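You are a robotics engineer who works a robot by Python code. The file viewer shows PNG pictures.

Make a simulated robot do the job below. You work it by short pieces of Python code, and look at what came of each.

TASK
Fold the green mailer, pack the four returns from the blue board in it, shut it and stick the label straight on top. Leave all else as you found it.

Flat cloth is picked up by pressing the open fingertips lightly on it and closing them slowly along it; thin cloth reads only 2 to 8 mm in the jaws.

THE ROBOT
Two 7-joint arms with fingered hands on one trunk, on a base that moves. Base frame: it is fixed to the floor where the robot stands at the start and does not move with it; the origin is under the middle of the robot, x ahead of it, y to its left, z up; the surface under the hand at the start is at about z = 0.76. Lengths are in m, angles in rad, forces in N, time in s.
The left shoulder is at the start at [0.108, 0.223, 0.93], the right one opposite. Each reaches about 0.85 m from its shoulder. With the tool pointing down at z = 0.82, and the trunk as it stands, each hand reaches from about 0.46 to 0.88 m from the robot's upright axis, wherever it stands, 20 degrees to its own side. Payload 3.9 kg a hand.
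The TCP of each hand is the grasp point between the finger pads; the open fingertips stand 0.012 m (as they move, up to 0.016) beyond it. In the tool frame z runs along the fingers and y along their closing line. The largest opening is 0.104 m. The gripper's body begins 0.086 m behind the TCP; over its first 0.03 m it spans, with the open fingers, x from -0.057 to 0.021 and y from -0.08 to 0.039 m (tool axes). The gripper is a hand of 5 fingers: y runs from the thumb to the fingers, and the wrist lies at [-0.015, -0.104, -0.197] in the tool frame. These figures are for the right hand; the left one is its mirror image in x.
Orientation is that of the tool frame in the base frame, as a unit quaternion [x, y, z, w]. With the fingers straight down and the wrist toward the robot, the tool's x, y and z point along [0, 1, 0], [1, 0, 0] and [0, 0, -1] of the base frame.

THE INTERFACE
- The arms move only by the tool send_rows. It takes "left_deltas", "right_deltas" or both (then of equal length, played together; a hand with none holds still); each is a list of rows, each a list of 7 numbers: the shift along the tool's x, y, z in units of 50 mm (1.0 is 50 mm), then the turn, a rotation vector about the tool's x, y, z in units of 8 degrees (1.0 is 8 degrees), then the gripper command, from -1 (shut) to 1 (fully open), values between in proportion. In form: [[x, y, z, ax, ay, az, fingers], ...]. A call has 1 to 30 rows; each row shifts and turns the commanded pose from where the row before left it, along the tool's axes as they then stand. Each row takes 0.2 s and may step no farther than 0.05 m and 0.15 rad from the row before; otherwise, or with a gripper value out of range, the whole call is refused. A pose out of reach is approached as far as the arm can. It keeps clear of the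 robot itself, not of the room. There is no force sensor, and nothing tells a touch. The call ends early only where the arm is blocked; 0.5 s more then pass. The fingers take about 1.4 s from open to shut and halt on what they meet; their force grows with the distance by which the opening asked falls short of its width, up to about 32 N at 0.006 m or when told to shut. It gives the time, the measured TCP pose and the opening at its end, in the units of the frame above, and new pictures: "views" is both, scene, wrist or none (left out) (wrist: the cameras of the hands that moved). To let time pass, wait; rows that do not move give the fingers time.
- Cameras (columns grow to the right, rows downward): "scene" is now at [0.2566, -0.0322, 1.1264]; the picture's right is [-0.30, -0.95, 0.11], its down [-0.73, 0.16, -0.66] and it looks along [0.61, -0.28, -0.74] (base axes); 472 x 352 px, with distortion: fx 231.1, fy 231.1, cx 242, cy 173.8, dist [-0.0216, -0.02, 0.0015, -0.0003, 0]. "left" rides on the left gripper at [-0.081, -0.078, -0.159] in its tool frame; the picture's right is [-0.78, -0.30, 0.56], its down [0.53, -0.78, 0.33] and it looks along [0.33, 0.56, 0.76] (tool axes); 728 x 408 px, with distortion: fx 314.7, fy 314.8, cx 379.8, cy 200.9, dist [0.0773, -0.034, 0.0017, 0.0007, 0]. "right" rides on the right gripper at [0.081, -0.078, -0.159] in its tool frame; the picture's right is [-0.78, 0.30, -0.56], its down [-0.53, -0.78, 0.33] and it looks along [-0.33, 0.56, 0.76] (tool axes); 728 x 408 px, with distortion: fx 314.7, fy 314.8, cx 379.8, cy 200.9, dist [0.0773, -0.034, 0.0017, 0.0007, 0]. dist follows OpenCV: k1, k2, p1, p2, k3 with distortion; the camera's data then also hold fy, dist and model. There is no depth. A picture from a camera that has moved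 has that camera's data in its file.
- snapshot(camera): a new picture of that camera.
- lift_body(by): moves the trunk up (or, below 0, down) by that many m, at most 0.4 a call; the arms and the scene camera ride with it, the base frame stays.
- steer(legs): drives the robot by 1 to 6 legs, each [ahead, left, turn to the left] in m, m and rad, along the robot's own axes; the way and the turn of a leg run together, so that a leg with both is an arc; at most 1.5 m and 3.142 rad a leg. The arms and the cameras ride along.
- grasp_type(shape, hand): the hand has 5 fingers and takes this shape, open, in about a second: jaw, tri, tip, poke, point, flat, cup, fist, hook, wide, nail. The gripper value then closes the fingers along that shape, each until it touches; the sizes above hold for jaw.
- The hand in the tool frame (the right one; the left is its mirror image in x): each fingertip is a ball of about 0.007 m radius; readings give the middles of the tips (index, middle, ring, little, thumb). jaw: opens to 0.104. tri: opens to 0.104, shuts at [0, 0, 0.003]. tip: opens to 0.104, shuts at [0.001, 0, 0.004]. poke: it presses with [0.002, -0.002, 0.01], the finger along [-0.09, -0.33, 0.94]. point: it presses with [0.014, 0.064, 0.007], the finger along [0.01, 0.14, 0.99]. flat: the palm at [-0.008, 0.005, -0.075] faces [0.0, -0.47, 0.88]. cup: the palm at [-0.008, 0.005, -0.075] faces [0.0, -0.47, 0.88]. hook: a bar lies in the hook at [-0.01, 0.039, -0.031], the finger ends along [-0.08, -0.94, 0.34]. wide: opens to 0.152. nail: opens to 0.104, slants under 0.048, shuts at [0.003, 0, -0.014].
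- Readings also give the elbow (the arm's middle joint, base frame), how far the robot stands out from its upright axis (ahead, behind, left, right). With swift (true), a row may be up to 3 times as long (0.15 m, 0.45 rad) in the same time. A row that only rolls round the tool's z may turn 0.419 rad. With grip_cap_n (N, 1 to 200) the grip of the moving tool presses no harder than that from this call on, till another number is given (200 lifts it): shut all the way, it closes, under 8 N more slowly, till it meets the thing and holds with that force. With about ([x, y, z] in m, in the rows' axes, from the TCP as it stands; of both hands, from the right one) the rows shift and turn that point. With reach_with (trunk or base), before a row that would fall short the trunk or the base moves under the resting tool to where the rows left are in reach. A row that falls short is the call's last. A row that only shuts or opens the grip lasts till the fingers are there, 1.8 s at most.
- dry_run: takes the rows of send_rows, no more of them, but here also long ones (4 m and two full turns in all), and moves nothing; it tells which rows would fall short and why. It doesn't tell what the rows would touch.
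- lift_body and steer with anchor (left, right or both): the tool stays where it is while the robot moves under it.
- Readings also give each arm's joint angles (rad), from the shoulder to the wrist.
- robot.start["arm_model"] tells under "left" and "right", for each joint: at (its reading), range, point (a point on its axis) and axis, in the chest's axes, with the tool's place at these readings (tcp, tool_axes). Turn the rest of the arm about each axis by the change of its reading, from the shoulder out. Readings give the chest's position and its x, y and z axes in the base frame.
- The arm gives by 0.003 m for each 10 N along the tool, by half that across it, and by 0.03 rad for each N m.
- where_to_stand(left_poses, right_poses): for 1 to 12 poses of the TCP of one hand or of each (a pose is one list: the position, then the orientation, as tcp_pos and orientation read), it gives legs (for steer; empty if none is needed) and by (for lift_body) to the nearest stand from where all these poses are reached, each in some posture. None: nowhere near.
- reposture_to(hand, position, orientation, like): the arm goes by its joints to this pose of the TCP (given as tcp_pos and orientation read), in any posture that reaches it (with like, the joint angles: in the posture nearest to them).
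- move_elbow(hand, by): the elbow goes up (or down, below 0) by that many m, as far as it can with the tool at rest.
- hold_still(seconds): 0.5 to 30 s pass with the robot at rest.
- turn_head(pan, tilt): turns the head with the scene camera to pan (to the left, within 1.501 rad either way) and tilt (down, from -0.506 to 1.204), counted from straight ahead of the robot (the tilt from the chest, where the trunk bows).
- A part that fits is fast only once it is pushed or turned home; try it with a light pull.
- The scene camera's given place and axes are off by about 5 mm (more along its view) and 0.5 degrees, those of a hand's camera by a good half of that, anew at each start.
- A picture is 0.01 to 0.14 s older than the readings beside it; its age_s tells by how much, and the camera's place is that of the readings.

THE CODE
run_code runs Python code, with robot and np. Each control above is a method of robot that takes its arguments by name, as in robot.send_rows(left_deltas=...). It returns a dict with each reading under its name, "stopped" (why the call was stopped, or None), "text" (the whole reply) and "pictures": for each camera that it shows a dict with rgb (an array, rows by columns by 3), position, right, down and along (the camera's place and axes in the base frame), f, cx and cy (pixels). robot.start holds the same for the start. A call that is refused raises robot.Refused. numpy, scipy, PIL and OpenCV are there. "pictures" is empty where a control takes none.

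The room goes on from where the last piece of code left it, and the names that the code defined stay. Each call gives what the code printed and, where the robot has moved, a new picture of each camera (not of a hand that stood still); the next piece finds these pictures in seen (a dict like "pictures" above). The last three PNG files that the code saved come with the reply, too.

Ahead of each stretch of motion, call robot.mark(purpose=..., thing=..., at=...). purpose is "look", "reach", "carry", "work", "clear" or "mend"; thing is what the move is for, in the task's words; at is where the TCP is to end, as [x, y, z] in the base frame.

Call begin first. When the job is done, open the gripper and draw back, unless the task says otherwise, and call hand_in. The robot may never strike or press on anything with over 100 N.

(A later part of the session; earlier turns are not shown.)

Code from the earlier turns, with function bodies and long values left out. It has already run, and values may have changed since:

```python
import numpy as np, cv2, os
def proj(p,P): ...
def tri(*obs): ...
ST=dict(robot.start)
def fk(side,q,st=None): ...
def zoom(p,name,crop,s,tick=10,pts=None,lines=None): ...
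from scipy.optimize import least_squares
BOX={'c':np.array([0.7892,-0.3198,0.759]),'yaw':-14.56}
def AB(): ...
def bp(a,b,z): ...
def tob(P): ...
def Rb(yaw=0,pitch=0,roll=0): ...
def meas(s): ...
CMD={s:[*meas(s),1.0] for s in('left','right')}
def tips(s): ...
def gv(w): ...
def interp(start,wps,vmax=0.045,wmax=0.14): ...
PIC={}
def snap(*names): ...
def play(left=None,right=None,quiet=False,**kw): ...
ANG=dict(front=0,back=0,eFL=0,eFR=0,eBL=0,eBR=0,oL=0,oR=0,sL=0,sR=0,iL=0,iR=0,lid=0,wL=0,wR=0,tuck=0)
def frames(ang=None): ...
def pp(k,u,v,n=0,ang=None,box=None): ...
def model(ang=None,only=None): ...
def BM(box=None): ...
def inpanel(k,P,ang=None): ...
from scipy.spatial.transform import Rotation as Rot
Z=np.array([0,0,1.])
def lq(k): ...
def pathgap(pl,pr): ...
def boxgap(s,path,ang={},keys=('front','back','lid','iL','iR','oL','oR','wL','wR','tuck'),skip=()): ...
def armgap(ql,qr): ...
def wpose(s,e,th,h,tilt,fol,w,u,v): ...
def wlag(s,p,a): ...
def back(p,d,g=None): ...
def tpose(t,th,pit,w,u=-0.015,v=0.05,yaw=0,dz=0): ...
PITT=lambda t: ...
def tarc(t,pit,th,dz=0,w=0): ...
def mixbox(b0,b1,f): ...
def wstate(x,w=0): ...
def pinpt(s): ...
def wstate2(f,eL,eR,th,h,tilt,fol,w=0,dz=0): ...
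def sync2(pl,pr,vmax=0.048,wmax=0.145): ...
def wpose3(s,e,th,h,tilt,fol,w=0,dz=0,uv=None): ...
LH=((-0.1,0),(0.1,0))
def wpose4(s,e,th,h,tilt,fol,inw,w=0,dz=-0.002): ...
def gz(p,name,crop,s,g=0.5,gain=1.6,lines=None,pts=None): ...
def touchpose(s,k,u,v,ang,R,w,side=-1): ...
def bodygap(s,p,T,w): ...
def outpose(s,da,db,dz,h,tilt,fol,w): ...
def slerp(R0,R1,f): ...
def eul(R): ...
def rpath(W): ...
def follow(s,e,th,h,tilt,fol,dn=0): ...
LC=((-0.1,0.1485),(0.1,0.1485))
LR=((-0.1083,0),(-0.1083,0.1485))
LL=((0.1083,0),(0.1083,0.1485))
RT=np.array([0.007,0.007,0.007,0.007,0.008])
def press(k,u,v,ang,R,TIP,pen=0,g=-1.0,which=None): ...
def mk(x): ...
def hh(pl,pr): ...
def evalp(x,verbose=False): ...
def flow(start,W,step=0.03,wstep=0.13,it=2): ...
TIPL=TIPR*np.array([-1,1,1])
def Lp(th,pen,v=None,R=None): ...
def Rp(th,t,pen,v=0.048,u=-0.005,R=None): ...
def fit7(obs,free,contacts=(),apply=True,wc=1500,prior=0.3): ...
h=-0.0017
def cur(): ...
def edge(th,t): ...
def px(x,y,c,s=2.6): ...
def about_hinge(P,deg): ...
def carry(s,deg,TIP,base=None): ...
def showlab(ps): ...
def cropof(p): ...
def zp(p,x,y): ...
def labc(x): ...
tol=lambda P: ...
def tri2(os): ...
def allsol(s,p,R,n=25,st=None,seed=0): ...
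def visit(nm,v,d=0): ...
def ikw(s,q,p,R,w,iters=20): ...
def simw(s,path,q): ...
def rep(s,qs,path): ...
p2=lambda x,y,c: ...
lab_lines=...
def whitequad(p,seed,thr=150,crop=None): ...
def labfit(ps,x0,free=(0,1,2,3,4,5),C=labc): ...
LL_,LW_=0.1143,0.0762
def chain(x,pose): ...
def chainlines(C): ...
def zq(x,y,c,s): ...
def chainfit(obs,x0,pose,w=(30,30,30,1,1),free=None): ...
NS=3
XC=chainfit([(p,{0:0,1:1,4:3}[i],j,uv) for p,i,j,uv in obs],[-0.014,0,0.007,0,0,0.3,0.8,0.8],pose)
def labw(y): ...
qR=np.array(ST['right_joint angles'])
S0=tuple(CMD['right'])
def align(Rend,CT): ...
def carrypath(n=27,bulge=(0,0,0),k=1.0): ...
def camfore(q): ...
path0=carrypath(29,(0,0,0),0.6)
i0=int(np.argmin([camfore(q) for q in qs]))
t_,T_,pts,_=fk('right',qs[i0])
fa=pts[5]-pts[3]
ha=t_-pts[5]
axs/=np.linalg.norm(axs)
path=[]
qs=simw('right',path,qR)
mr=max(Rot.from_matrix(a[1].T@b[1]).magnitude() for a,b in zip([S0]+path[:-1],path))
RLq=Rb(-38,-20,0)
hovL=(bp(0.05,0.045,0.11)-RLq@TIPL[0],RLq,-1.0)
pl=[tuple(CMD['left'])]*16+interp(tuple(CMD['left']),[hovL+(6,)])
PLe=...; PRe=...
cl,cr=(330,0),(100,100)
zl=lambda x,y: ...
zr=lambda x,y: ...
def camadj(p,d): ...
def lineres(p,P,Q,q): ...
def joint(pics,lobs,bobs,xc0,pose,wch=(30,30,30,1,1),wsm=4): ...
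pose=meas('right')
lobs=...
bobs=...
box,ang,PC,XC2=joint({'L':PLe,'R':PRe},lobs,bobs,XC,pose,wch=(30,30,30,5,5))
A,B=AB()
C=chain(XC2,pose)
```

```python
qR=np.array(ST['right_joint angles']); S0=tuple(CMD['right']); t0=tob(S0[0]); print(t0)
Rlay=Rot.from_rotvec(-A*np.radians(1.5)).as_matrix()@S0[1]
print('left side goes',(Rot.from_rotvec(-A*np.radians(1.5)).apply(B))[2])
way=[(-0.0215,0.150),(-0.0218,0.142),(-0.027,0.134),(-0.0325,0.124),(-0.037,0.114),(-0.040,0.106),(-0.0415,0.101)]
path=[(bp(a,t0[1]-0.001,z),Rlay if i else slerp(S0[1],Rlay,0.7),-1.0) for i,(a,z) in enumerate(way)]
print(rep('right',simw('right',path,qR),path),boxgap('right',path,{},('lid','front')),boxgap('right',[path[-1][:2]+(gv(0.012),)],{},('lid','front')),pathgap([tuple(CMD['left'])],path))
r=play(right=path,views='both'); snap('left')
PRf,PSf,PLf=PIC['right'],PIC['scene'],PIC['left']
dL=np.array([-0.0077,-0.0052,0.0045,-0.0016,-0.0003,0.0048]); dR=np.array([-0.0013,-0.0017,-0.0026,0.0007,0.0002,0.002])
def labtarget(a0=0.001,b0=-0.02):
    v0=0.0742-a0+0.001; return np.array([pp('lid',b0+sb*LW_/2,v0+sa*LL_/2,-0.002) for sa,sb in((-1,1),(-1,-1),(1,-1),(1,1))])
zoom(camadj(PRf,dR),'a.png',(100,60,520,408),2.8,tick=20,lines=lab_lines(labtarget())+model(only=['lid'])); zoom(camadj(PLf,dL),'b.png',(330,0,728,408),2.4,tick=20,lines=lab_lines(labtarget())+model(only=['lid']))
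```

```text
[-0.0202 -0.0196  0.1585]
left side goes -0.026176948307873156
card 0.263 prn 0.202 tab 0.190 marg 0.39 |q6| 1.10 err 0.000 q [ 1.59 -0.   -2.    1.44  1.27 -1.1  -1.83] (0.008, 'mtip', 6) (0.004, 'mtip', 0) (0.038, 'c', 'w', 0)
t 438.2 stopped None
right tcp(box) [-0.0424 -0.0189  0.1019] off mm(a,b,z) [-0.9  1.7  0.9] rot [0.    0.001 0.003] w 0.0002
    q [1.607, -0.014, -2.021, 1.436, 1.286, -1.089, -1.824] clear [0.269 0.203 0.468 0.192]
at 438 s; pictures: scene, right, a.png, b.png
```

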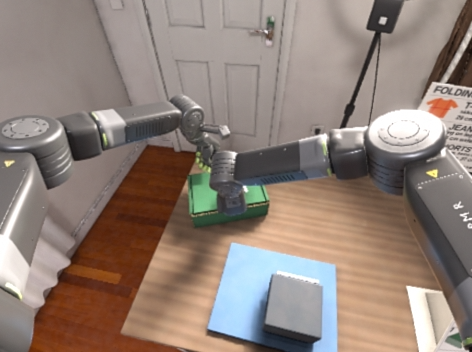

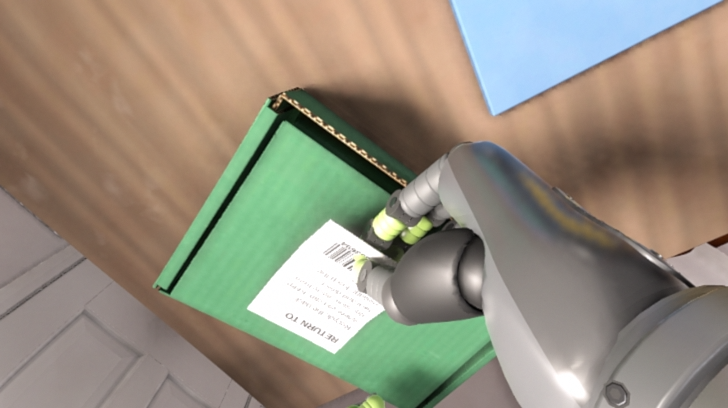

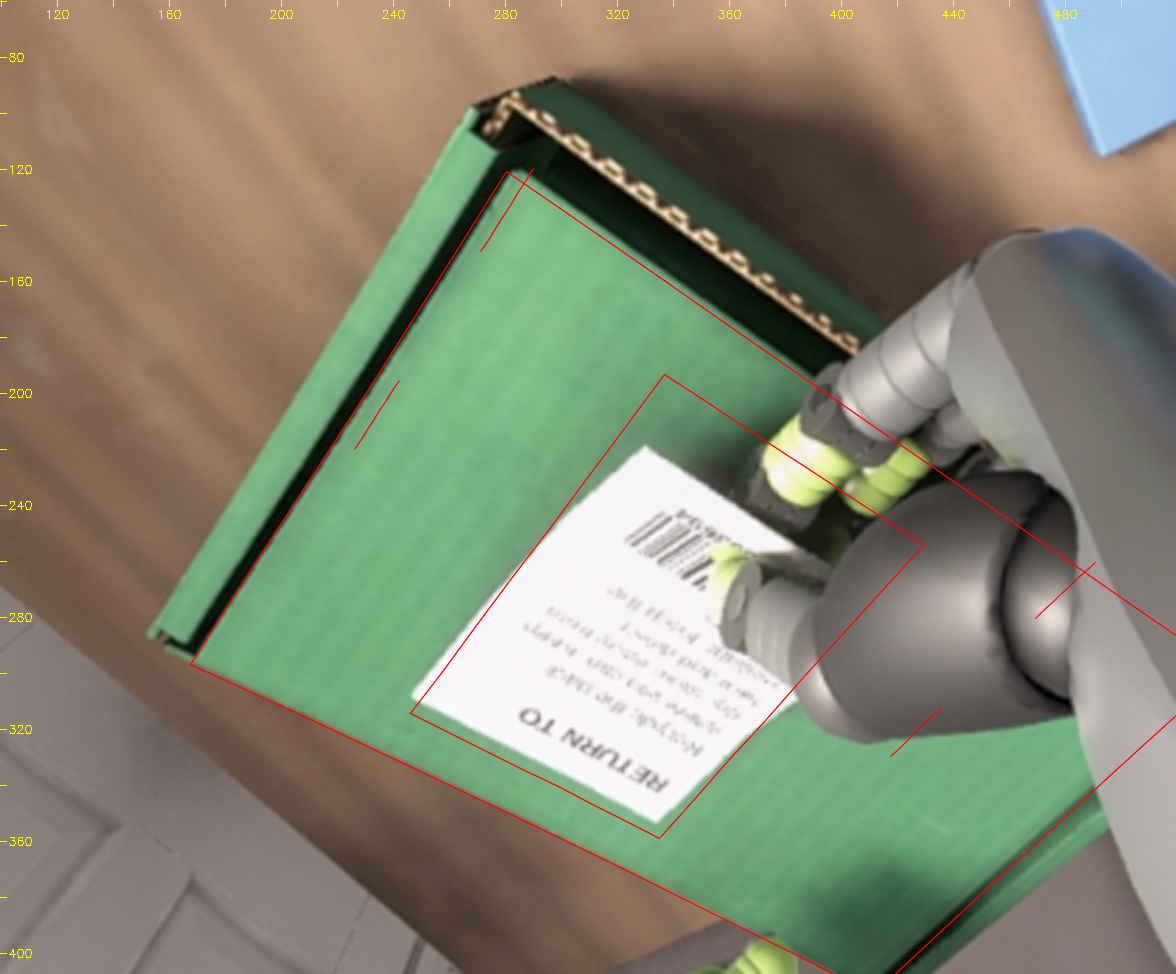

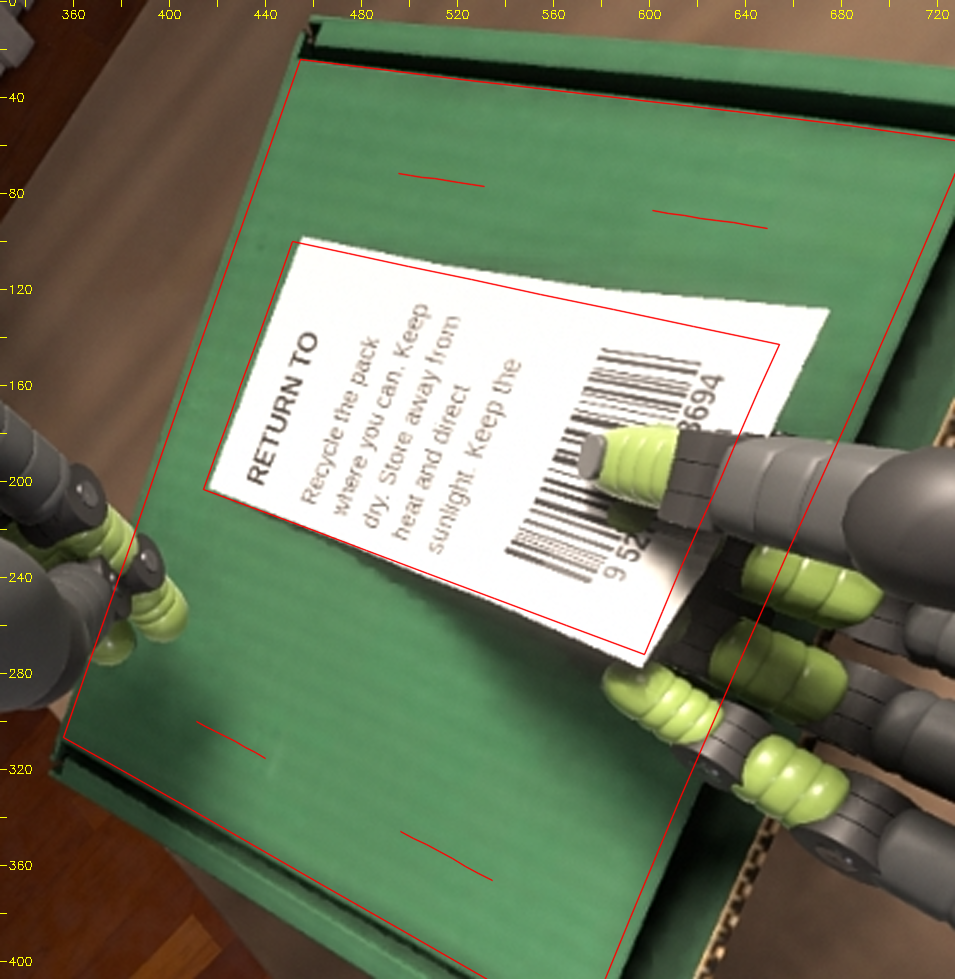

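```python
qL=np.array(ST['left_joint angles']); qR=np.array(ST['right_joint angles'])
print(np.round(np.array(ST['left_fingertips']),4)); TLm=np.array(ST['left_fingertips'])
Nl=-(BM()@frames()['lid'][3])
def onlid(a,b,R,TIP,pen,ref=1):
    c_=TIP@R.T; P=bp(a,b,0.09)-c_[ref]; hgt=(P+c_-pp('lid',0,0,-0.0017))@Nl-RT
    return (P-Z*(hgt.min()+pen)/Nl[2],R,-1.0),hgt-hgt.min()
for yaw in(-20,-30,-38):
  for pit,rol in((-20,-5),(-20,-10),(-15,-8),(-25,-8)):
    R=Rb(yaw,pit,rol); y,hg=onlid(0.040,-0.021,R,TLm,0.003); q=simw('left',interp(tuple(CMD['left']),[y]),qL)[-1]
    print(yaw,pit,rol,np.round(hg,4),hh(y,tuple(CMD['right'])),'arm %.3f'%armgap(q,qR),np.round(q,2),'err %.4f'%np.linalg.norm(fk('left',q)[0]-y[0]),np.round(tob(y[0]+TLm@R.T)[:3,:2],3).tolist())
```

```text
[[-0.0069 -0.0022  0.0016]
 [ 0.0097  0.0007  0.001 ]
 [ 0.0277  0.0024 -0.0004]
 [ 0.042   0.0047 -0.0116]
 [-0.0012  0.0142 -0.0049]]
-20 -20 -5 [0.0032 0.0011 0.     0.0081 0.0014] (0.044, 't', 'ttip') arm 0.137 [ 1.48  0.28 -1.82  1.03  1.46 -1.01  0.81] err 0.0000 [[0.032, -0.036], [0.04, -0.021], [0.048, -0.005]]
-20 -20 -10 [0.006  0.0025 0.     0.0068 0.0037] (0.045, 't', 'ttip') arm 0.148 [ 1.48  0.32 -1.81  1.05  1.51 -0.96  0.81] err 0.0000 [[0.033, -0.036], [0.04, -0.021], [0.047, -0.004]]
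-20 -15 -8 [0.0046 0.0019 0.     0.0078 0.004 ] (0.042, 't', 'ttip') arm 0.135 [ 1.49  0.36 -1.83  1.16  1.36 -0.91  0.93] err 0.0000 [[0.032, -0.036], [0.04, -0.021], [0.047, -0.005]]
-20 -25 -8 [0.0052 0.0021 0.     0.0068 0.0015] (0.047, 't', 'ttip') arm 0.147 [ 1.47  0.25 -1.8   0.9   1.6  -1.06  0.69] err 0.0000 [[0.033, -0.036], [0.04, -0.021], [0.047, -0.004]]
-30 -20 -5 [0.0035 0.0012 0.     0.008  0.0017] (0.044, 't', 'ttip') arm 0.142 [ 1.48  0.28 -1.81  1.01  1.52 -0.99  0.59] err 0.0000 [[0.03, -0.034], [0.04, -0.021], [0.05, -0.006]]
-30 -20 -10 [0.0062 0.0027 0.     0.0067 0.0039] (0.045, 't', 'ttip') arm 0.153 [ 1.47  0.31 -1.8   1.    1.6  -0.95  0.56] err 0.0000 [[0.03, -0.034], [0.04, -0.021], [0.05, -0.006]]
-30 -15 -8 [0.0048 0.002  0.     0.0077 0.0042] (0.042, 't', 'ttip') arm 0.143 [ 1.48  0.36 -1.82  1.13  1.46 -0.88  0.68] err 0.0000 [[0.03, -0.034], [0.04, -0.021], [0.05, -0.006]]
-30 -25 -8 [0.0054 0.0022 0.     0.0067 0.0018] (0.046, 't', 'ttip') arm 0.149 [ 1.47  0.23 -1.79  0.86  1.66 -1.06  0.47] err 0.0000 [[0.03, -0.034], [0.04, -0.021], [0.05, -0.006]]
-38 -20 -5 [0.0036 0.0013 0.     0.0079 0.0018] (0.044, 't', 'ttip') arm 0.145 [ 1.47  0.28 -1.8   0.98  1.58 -0.98  0.4 ] err 0.0000 [[0.028, -0.033], [0.04, -0.021], [0.052, -0.008]]
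-38 -20 -10 [0.0064 0.0027 0.     0.0066 0.0041] (0.045, 't', 'ttip') arm 0.157 [ 1.47  0.3  -1.79  0.96  1.67 -0.96  0.36] err 0.0000 [[0.028, -0.033], [0.04, -0.021], [0.052, -0.007]]
-38 -15 -8 [0.005  0.0021 0.     0.0076 0.0044] (0.043, 't', 'ttip') arm 0.150 [ 1.47  0.35 -1.8   1.09  1.54 -0.87  0.47] err 0.0000 [[0.028, -0.033], [0.04, -0.021], [0.052, -0.008]]
-38 -25 -8 [0.0056 0.0023 0.     0.0066 0.002 ] (0.046, 't', 'ttip') arm 0.149 [ 1.46  0.21 -1.79  0.81  1.71 -1.07  0.29] err 0.0001 [[0.028, -0.033], [0.04, -0.021], [0.052, -0.007]]
at 438 s; pictures: none, as the robot has not moved
```

```python
RLr=Rb(-25,-18,1); yT,hg=onlid(0.040,-0.021,RLr,TLm,0.004); print(np.round(hg,4))
S0=tuple(CMD['left']); ab=(yT[0]+Z*0.02+B*0.012,RLr,-1.0); nr=(yT[0]+Z*0.007,RLr,-1.0)
pl=flow(S0,[ab,nr],0.02,0.1)+interp(nr,[yT+(2,)])+[yT]
print(len(pl),rep('left',simw('left',pl,qL),pl),pathgap(pl,[tuple(CMD['right'])]),np.round([tob(y[0]+TLm@y[1].T)[:,2].min()-0.007 for y in pl],3))
robot.mark(purpose='work',thing='label',at=[float(v) for v in yT[0]])
r=play(left=pl,views='both'); snap('right')
PRg,PLg=PIC['right'],PIC['left']; print(np.round(tob(tips('left')),4))
zoom(camadj(PRg,dR),'a.png',(100,60,520,408),2.8,tick=20,lines=lab_lines(labtarget())+model(only=['lid']))
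```

```text
[0.0006 0.0001 0.0008 0.0105 0.    ]
8 card 0.583 prn 0.326 tab 0.197 marg 0.66 |q6| 1.03 err 0.000 q [ 1.49  0.26 -1.83  1.06  1.37 -1.03  0.76] (0.042, 't', 'ttip', 4) [0.105 0.102 0.099 0.095 0.084 0.08  0.077 0.077]
t 439.9 stopped None
left tcp(box) [ 0.0359 -0.0304  0.088 ] off mm(a,b,z) [ 0.4 -0.8  3.2] rot [-0.004  0.    -0.   ] w 0.0002
    q [1.515, 0.271, -1.861, 1.084, 1.396, -1.016, 0.77] clear [0.584 0.327 0.571 0.201]
[[ 0.0306 -0.0355  0.0871]
 [ 0.0386 -0.0216  0.0872]
 [ 0.0499 -0.0064  0.088 ]
 [ 0.0611  0.004   0.0981]
 [ 0.0493 -0.0378  0.0894]]
at 440 s; pictures: scene, left, a.png
```

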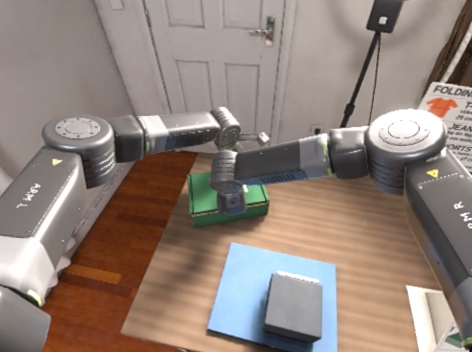

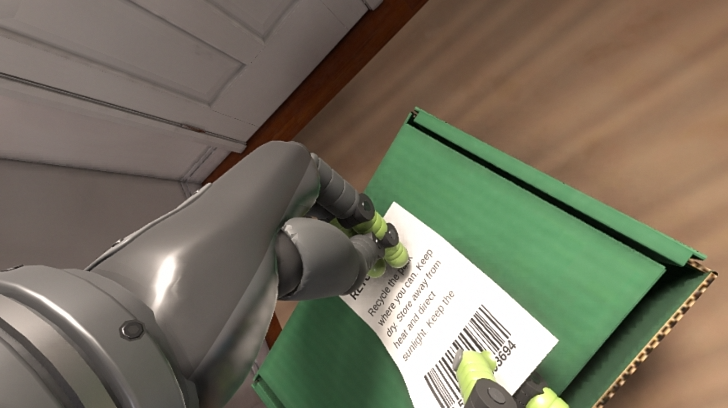

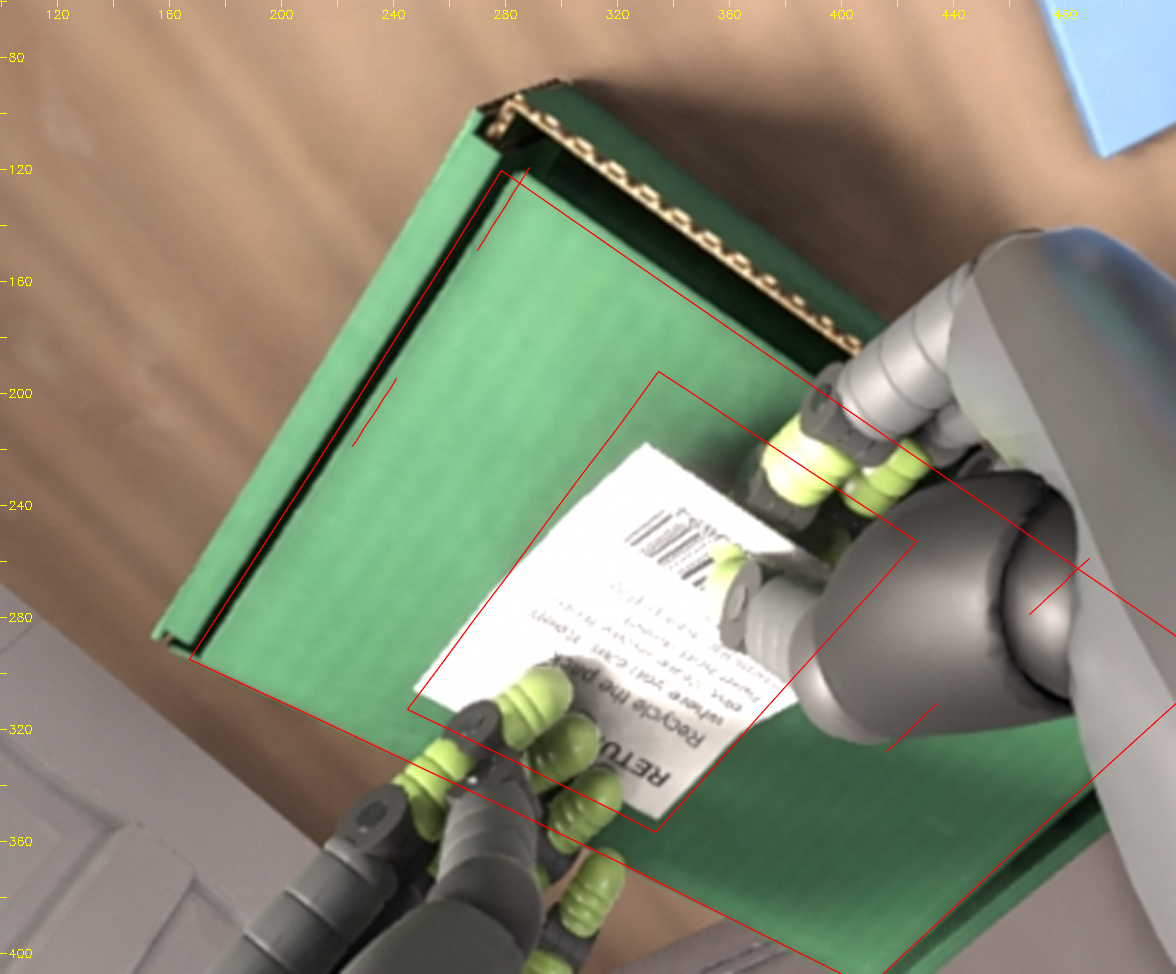

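```python
S0=tuple(CMD['right']); g1=gv(0.014)
pr=[(S0[0]+Z*0.002,S0[1],g1),(S0[0]+Z*0.003-A*0.008,S0[1],g1),(S0[0]+Z*0.005-A*0.02,S0[1],g1),(S0[0]+Z*0.010-A*0.031,S0[1],g1),(S0[0]+Z*0.018-A*0.036,S0[1],g1)]
pr=[(S0[0]+Z*0.001,S0[1],gv(0.008))]+pr
print([boxgap('right',[y],{},('lid','front'))[:2] for y in pr],rep('right',simw('right',pr,qR),pr))
robot.mark(purpose='clear',thing='label',at=[float(v) for v in pr[-1][0]])
r=play(right=pr,views='both'); snap('left')
PRg,PLg=PIC['right'],PIC['left']
zoom(camadj(PRg,dR),'a.png',(100,60,520,408),2.8,tick=20,lines=lab_lines(labtarget())+model(only=['lid'])); zoom(camadj(PLg,dL),'b.png',(300,120,728,408),2.8,tick=20,lines=lab_lines(labtarget())+model(only=['lid']))
```

```text
[(0.006, 'mtip'), (0.005, 'mtip'), (0.006, 'm'), (0.005, 'm'), (0.01, 'mtip'), (0.018, 'mtip')] card 0.263 prn 0.186 tab 0.191 marg 0.39 |q6| 1.09 err 0.000 q [ 1.66  0.04 -2.01  1.61  1.26 -1.13 -1.71]
t 441.6 stopped None
right tcp(box) [-0.078  -0.0206  0.1193] off mm(a,b,z) [-0.5  0.   0.3] rot [0.    0.001 0.003] w 0.0154
    q [1.679, 0.03, -2.023, 1.621, 1.278, -1.122, -1.698] clear [0.27  0.189 0.462 0.21 ]
at 442 s; pictures: scene, right, a.png, b.png
```

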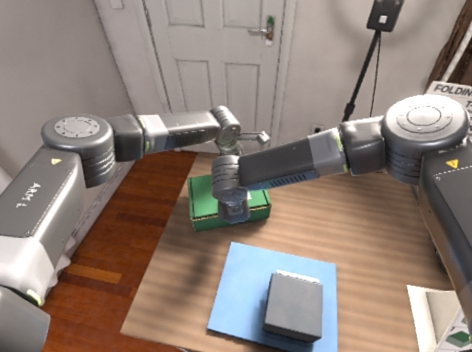

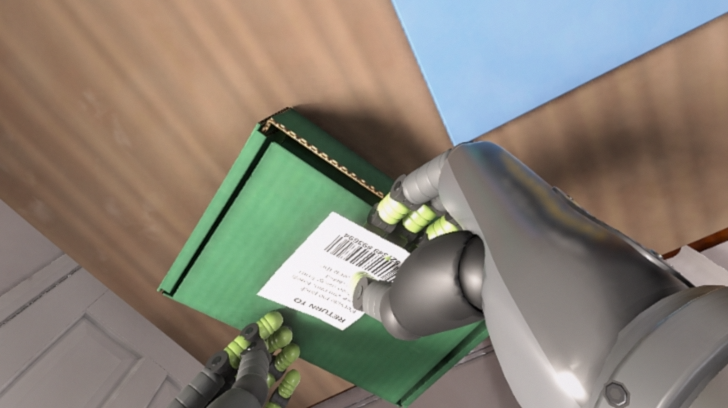

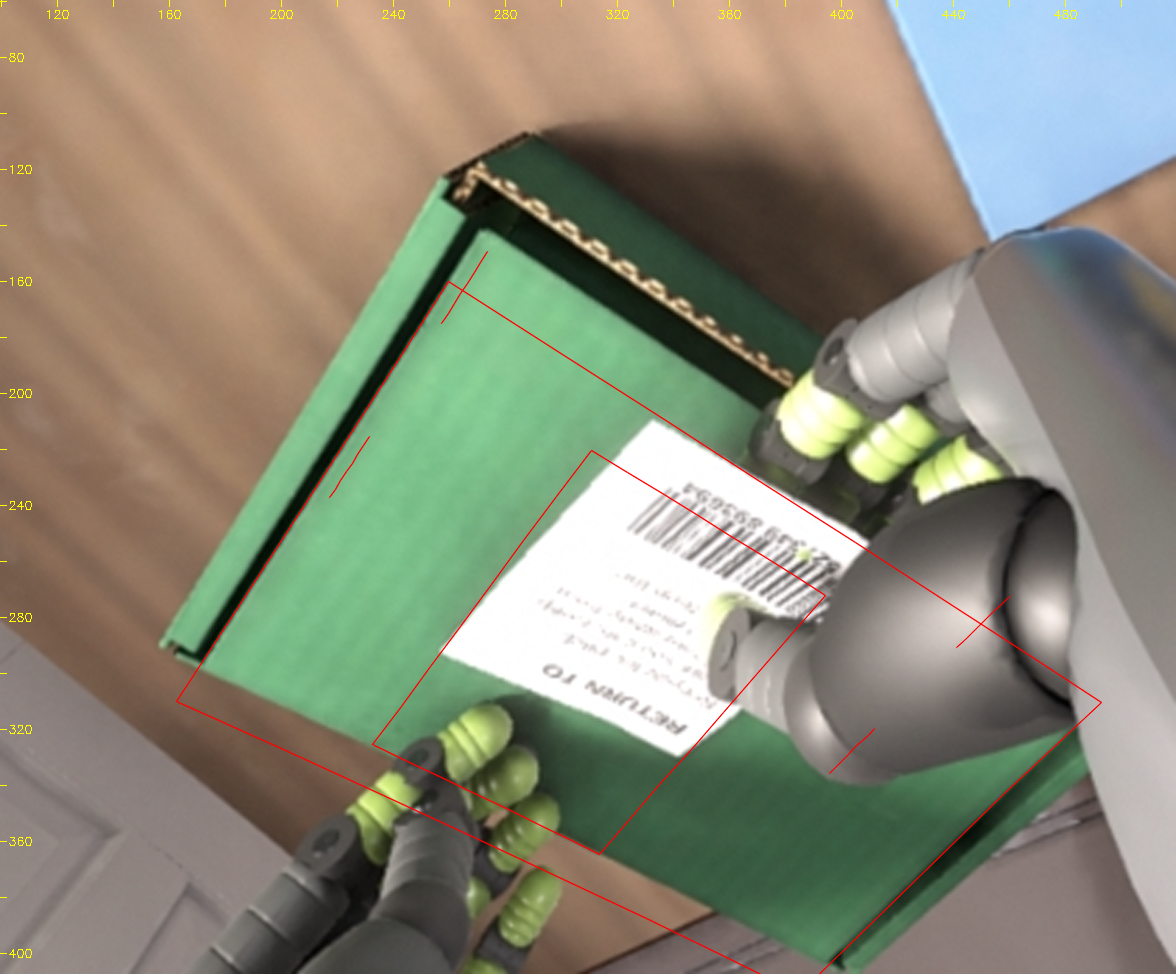

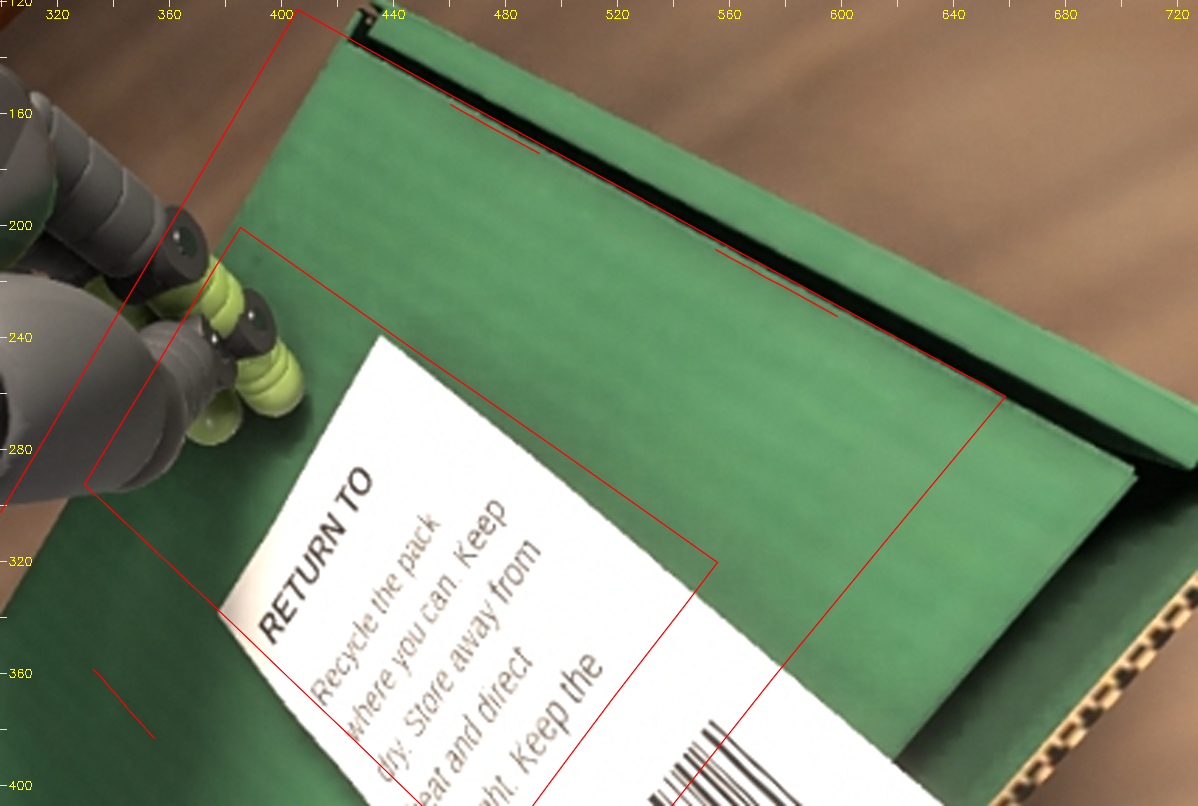

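```python
zoom(PRg,'a.png',(300,170,480,320),7,tick=10,pts=tips('right')); gz(PRg,'b.png',(340,190,450,290),10,g=1.0,gain=1.3)
print(np.round(tob(tips('right')),4)); print(np.round(np.array(ST['right_fingertips']),4)); print(np.round(tob(tips('left')),4)); print(ST['text'][:1500])
zoom(PIC['scene'],'c.png',(170,140,300,240),8,tick=10)
```

```text
[[-0.0829 -0.0272  0.1064]
 [-0.0831 -0.01    0.104 ]
 [-0.0861  0.0053  0.1053]
 [-0.0963  0.0229  0.1092]
 [-0.0671 -0.0202  0.1298]]
[[ 0.0058  0.0136  0.0038]
 [-0.0115  0.015   0.0039]
 [-0.0266  0.0151 -0.0003]
 [-0.0435  0.0171 -0.012 ]
 [ 0.     -0.0149  0.0029]]
[[ 0.0284 -0.0354  0.0888]
 [ 0.0376 -0.0221  0.0886]
 [ 0.0487 -0.0071  0.0892]
 [ 0.0598  0.0033  0.0993]
 [ 0.0483 -0.0393  0.0891]]
clock: 441.6
left_tcp_pos: [0.8839, -0.0106, 0.8502]
left_orientation: [0.826, 0.542, -0.081, -0.134]
left_grip_width: 0.0002
left_shape: jaw
left_fingertips: [[-0.0066, -0.0035, 0.0015], [0.0094, -0.0009, 0.001], [0.0277, 0.0024, -0.0004], [0.042, 0.0047, -0.0116], [-0.0016, 0.0151, -0.0048]]
left_joint angles: [1.52, 0.272, -1.859, 1.087, 1.396, -1.019, 0.77]
left_elbow: [0.7016, 0.2613, 1.1619]
right_tcp_pos: [0.771, -0.0036, 0.8803]
right_orientation: [0.638, -0.615, 0.348, -0.305]
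right_grip_width: 0.0154
right_shape: jaw
right_fingertips: [[0.0058, 0.0136, 0.0038], [-0.0115, 0.015, 0.0039], [-0.0266, 0.0151, -0.0003], [-0.0435, 0.0171, -0.012], [0.0, -0.0149, 0.0029]]
right_joint angles: [1.679, 0.03, -2.023, 1.621, 1.278, -1.122, -1.698]
right_elbow: [0.5752, -0.2303, 1.2079]
right joints allow a turn about the tool's z of: [2.793, -2.269]
trunk travel left (down, up): [-0.309, 0.083]
robot x, y, heading: [0.2968, 0.0644, -0.27]
stands out: [0.657, 0.363, 0.37, 0.287]
chest position: [0.277, 0.0727, 1.1933]
chest axes: [[0.9651, -0.2603, -0.0287], [0.2604, 0.9655, -0.0005], [0.0278, -0.0069, 0.9996]]
head pan, tilt: [0.082, 0.799]
at 442 s; pictures: a.png, b.png, c.png
```

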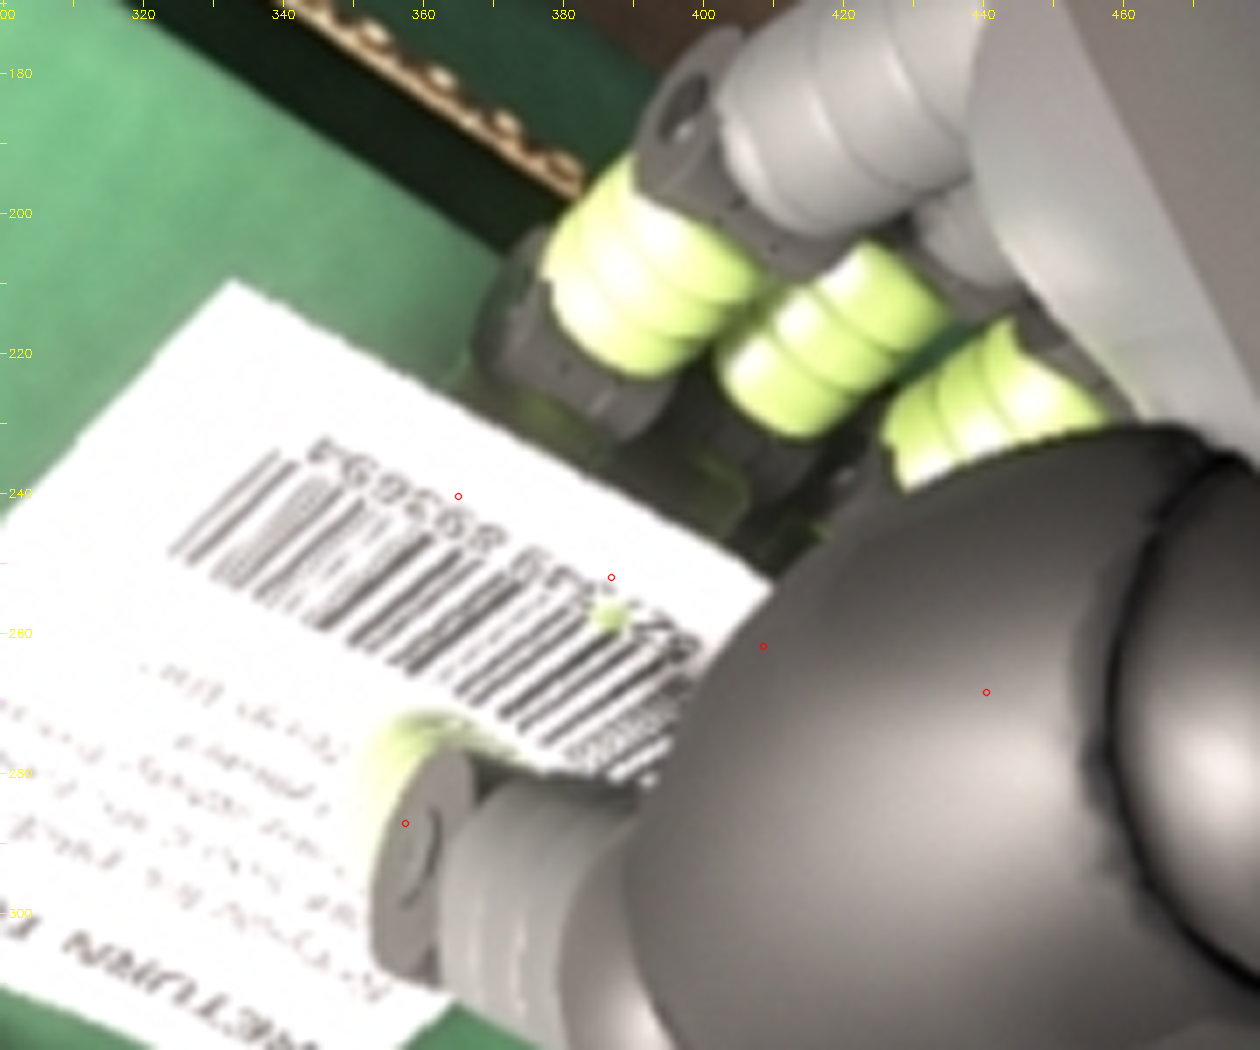

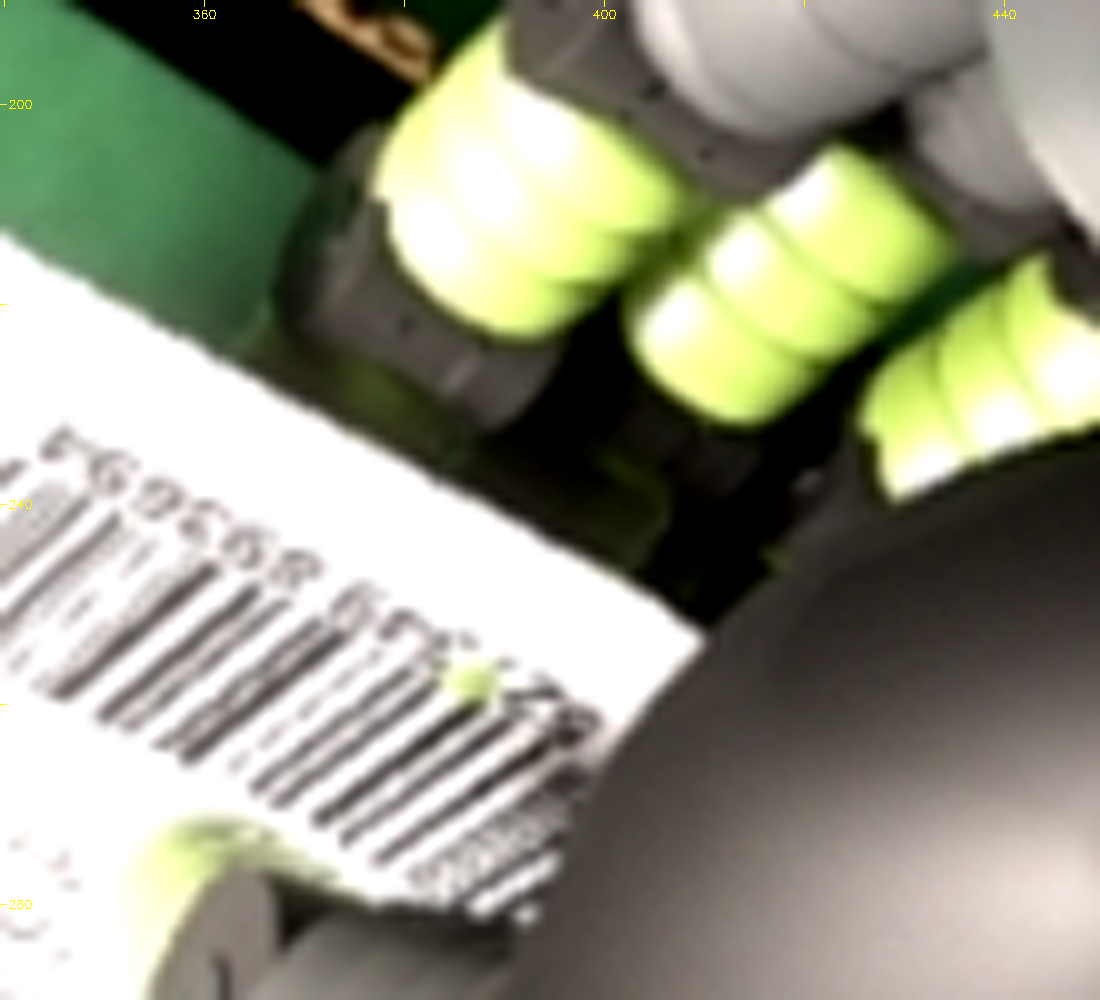

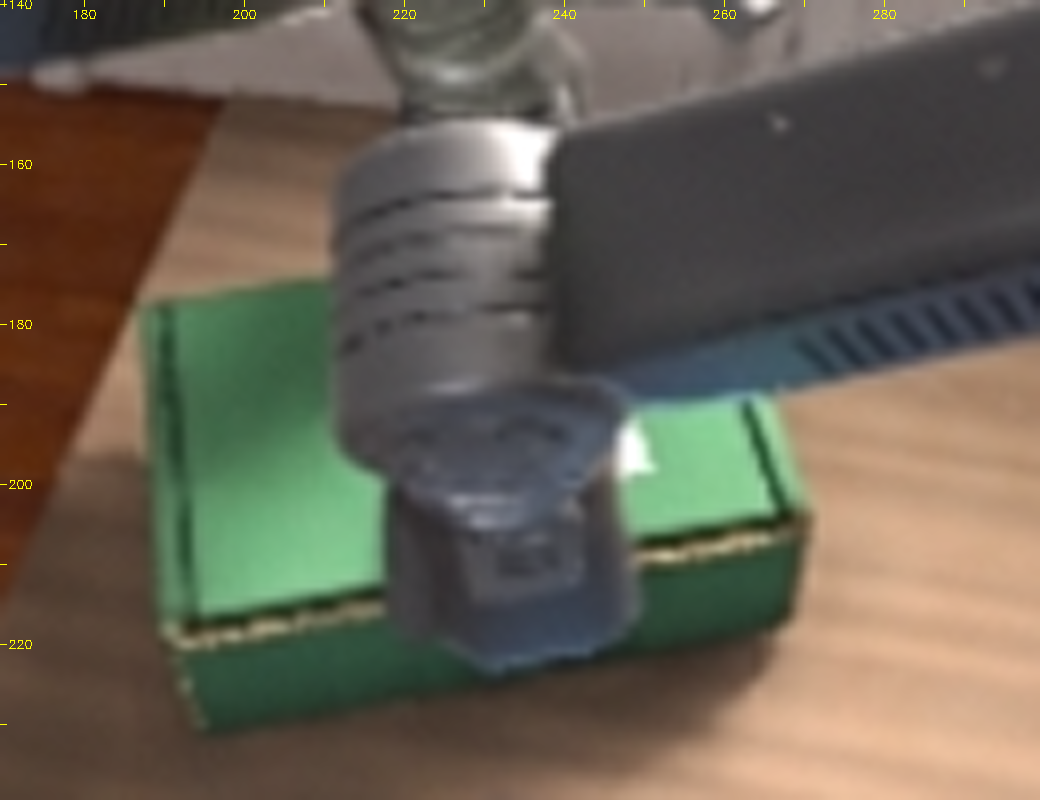

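```python
zr=lambda x,y:zq(x,y,(100,60),2.8); zl=lambda x,y:zq(x,y,(300,120),2.8)
QL,QR=camadj(PLg,dL),camadj(PRg,dR)
obs=[(QR,'lid',-0.1083,0.1485,h,*zr(484,231)),(QR,'lid',-0.1083,0,h,*zr(196,661)),(QR,'lid',*LR,h,*zr(350,432),'l'),(QR,'lid',*LC,h,*zr(740,399),'l'),(QR,'lid',*LH,h,*zr(380,746),'l'),(QR,'lid',0.1083,0,h,*zr(836,964)),
(QL,'lid',-0.1083,0,h,*zl(347,41)),(QL,'lid',-0.1083,0.1485,h,*zl(1134,468)),(QL,'lid',*LC,h,*zl(900,750),'l'),(QL,'lid',*LH,h,*zl(260,190),'l'),(QL,'lid',*LR,h,*zl(700,232),'l')]
fit7(obs,('lid',),prior=5); A,B=AB()
for nm,a,b in[('free R',zl(381,335),zr(441,652)),('free L',zl(217,609),zr(680,757))]:
    X,e=tri((QL,*a),(QR,*b)); print(nm,np.round(tob(X),4),np.round(e,4),inpanel('lid',X))
print(np.round(tob(tips('right')),4),np.round(tob(tips('left')),4))
zoom(QR,'a.png',(100,60,520,408),2.8,tick=20,lines=lab_lines(labtarget())+model(only=['lid'])); zoom(QL,'b.png',(300,120,728,408),2.8,tick=20,lines=lab_lines(labtarget())+model(only=['lid']))
```

```text
box [0.8308 0.0194 0.761 ] yaw 2.00 moved [-17.6   0.5   0. ] {'lid': 89.7} theta 92.0 res [-1.2 -1.4  1.9  2.  -0.5  0.1 -1.  -0.8  2.1  1.3  0.4  0.9  0.1 -1.   0.5 -0.1]
free R [ 0.0326 -0.0586  0.0848] [0.0006 0.0006] [[-0.0586  0.0425 -0.0058]]
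free L [0.0316 0.0172 0.0795] [0.0003 0.0003] [[ 0.0172  0.0437 -0.0004]]
[[-0.0654 -0.0274  0.1064]
 [-0.0656 -0.0102  0.104 ]
 [-0.0685  0.0051  0.1053]
 [-0.0787  0.0227  0.1092]
 [-0.0496 -0.0205  0.1298]] [[ 0.0458 -0.0361  0.0888]
 [ 0.0551 -0.0228  0.0886]
 [ 0.0662 -0.0078  0.0892]
 [ 0.0774  0.0025  0.0993]
 [ 0.0657 -0.0401  0.0891]]
at 442 s; pictures: a.png, b.png
```

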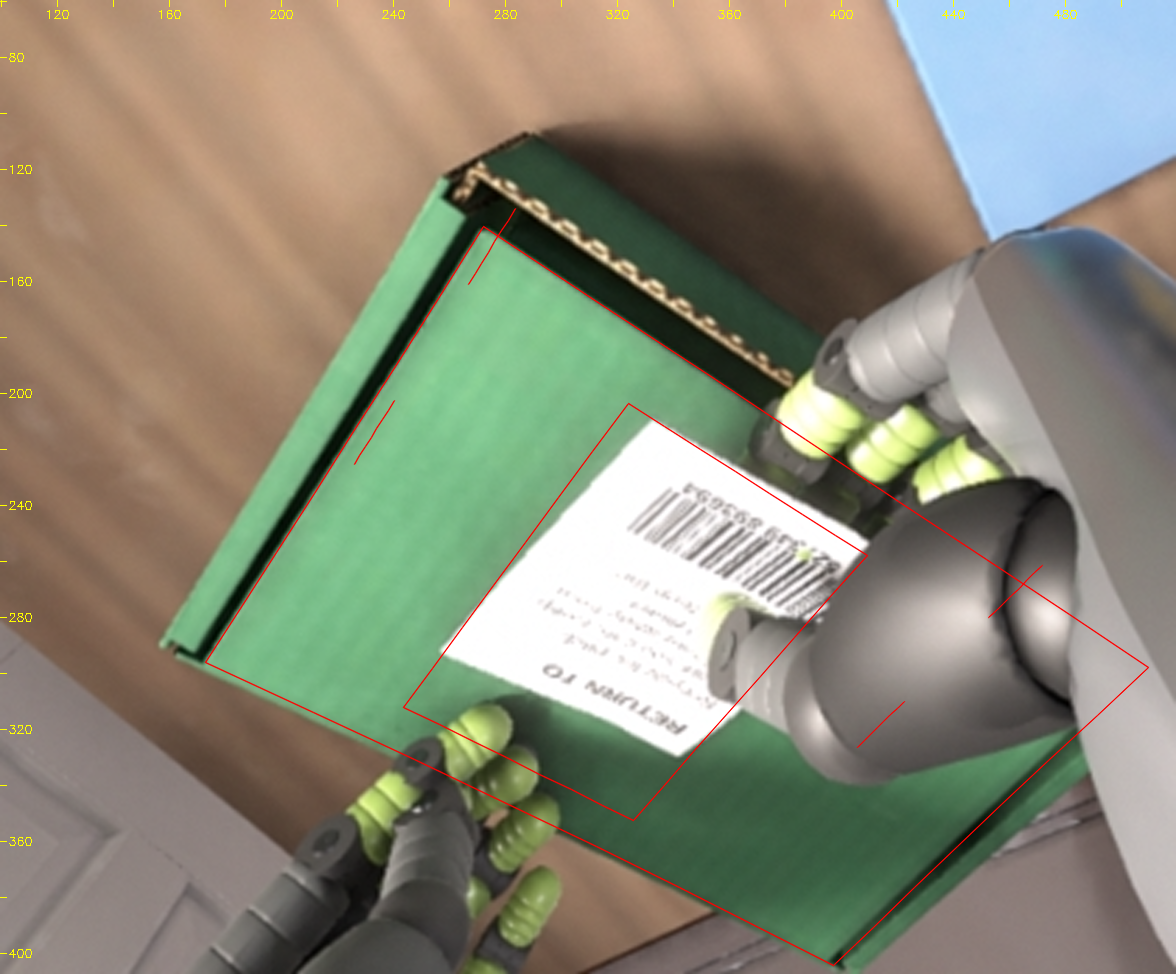

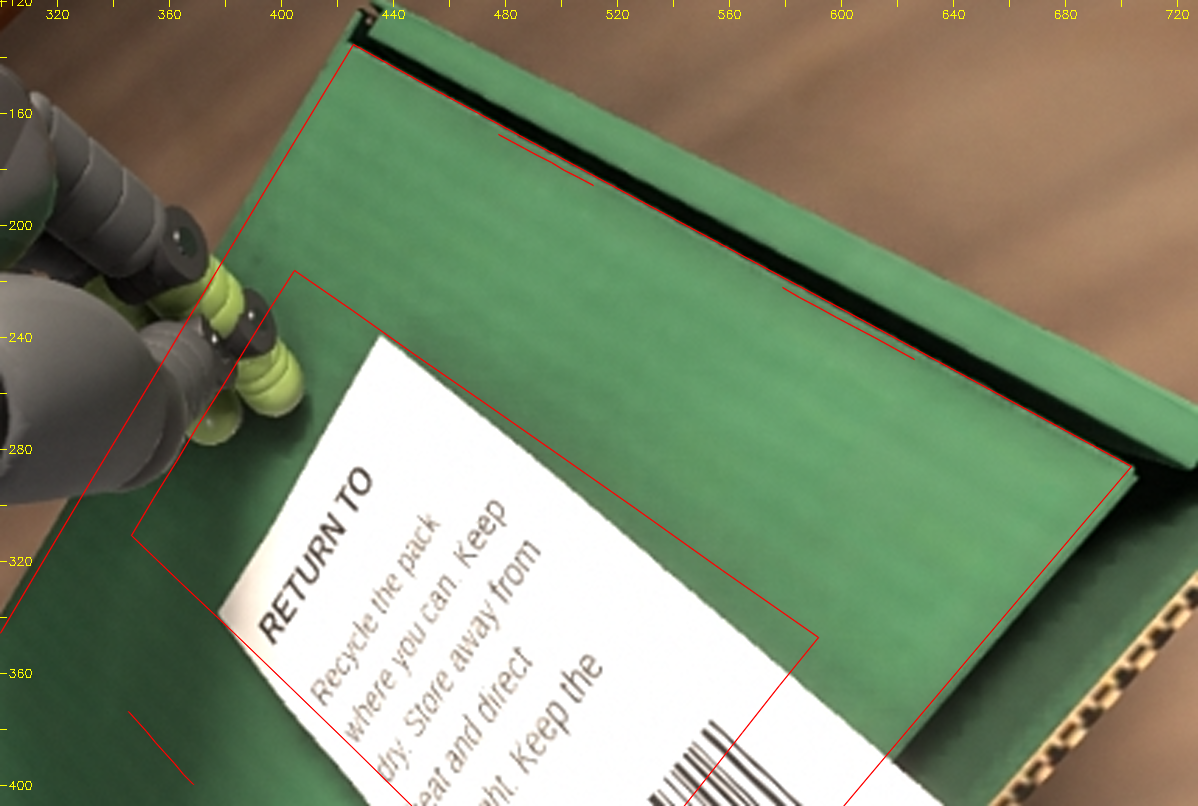

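```python
S0=tuple(CMD['right']); L0=tuple(CMD['left'])
pl=[(L0[0]+Z*0.007,L0[1],-1.0),(L0[0]+Z*0.016-A*0.006,L0[1],-1.0),(L0[0]+Z*0.022-A*0.012,L0[1],-1.0)]
pr=[S0,(S0[0]+A*0.004,S0[1],S0[2]),(S0[0]+A*0.009-Z*0.001,S0[1],S0[2])]
print(pathgap(pl,pr))
robot.mark(purpose='mend',thing='label',at=[float(v) for v in S0[0]+A*0.0235-Z*0.011])
r=play(left=pl,right=pr,views='wrist')
PRg,PLg=PIC['right'],PIC['left']; QL,QR=camadj(PLg,dL),camadj(PRg,dR)
zoom(QR,'a.png',(100,60,520,408),2.8,tick=20,lines=lab_lines(labtarget())+model(only=['lid'])); zoom(QL,'b.png',(300,120,728,408),2.8,tick=20,lines=lab_lines(labtarget())+model(only=['lid']))
```

```text
(0.053, 't', 'ttip', 2)
t 442.8 stopped None
left tcp(box) [ 0.0402 -0.0282  0.107 ] off mm(a,b,z) [-0.8  2.2  0.2] rot [-0.002  0.001 -0.001] w 0.0002
    q [1.557, 0.307, -1.852, 1.185, 1.384, -1.058, 0.826] clear [0.578 0.324 0.571 0.219]
right tcp(box) [-0.0504 -0.0207  0.1195] off mm(a,b,z) [0.6 0.2 1.5] rot [0.    0.001 0.003] w 0.0151
    q [1.672, 0.023, -2.019, 1.583, 1.288, -1.119, -1.731] clear [0.268 0.194 0.461 0.208]
at 443 s; pictures: scene, right, left, a.png, b.png
```

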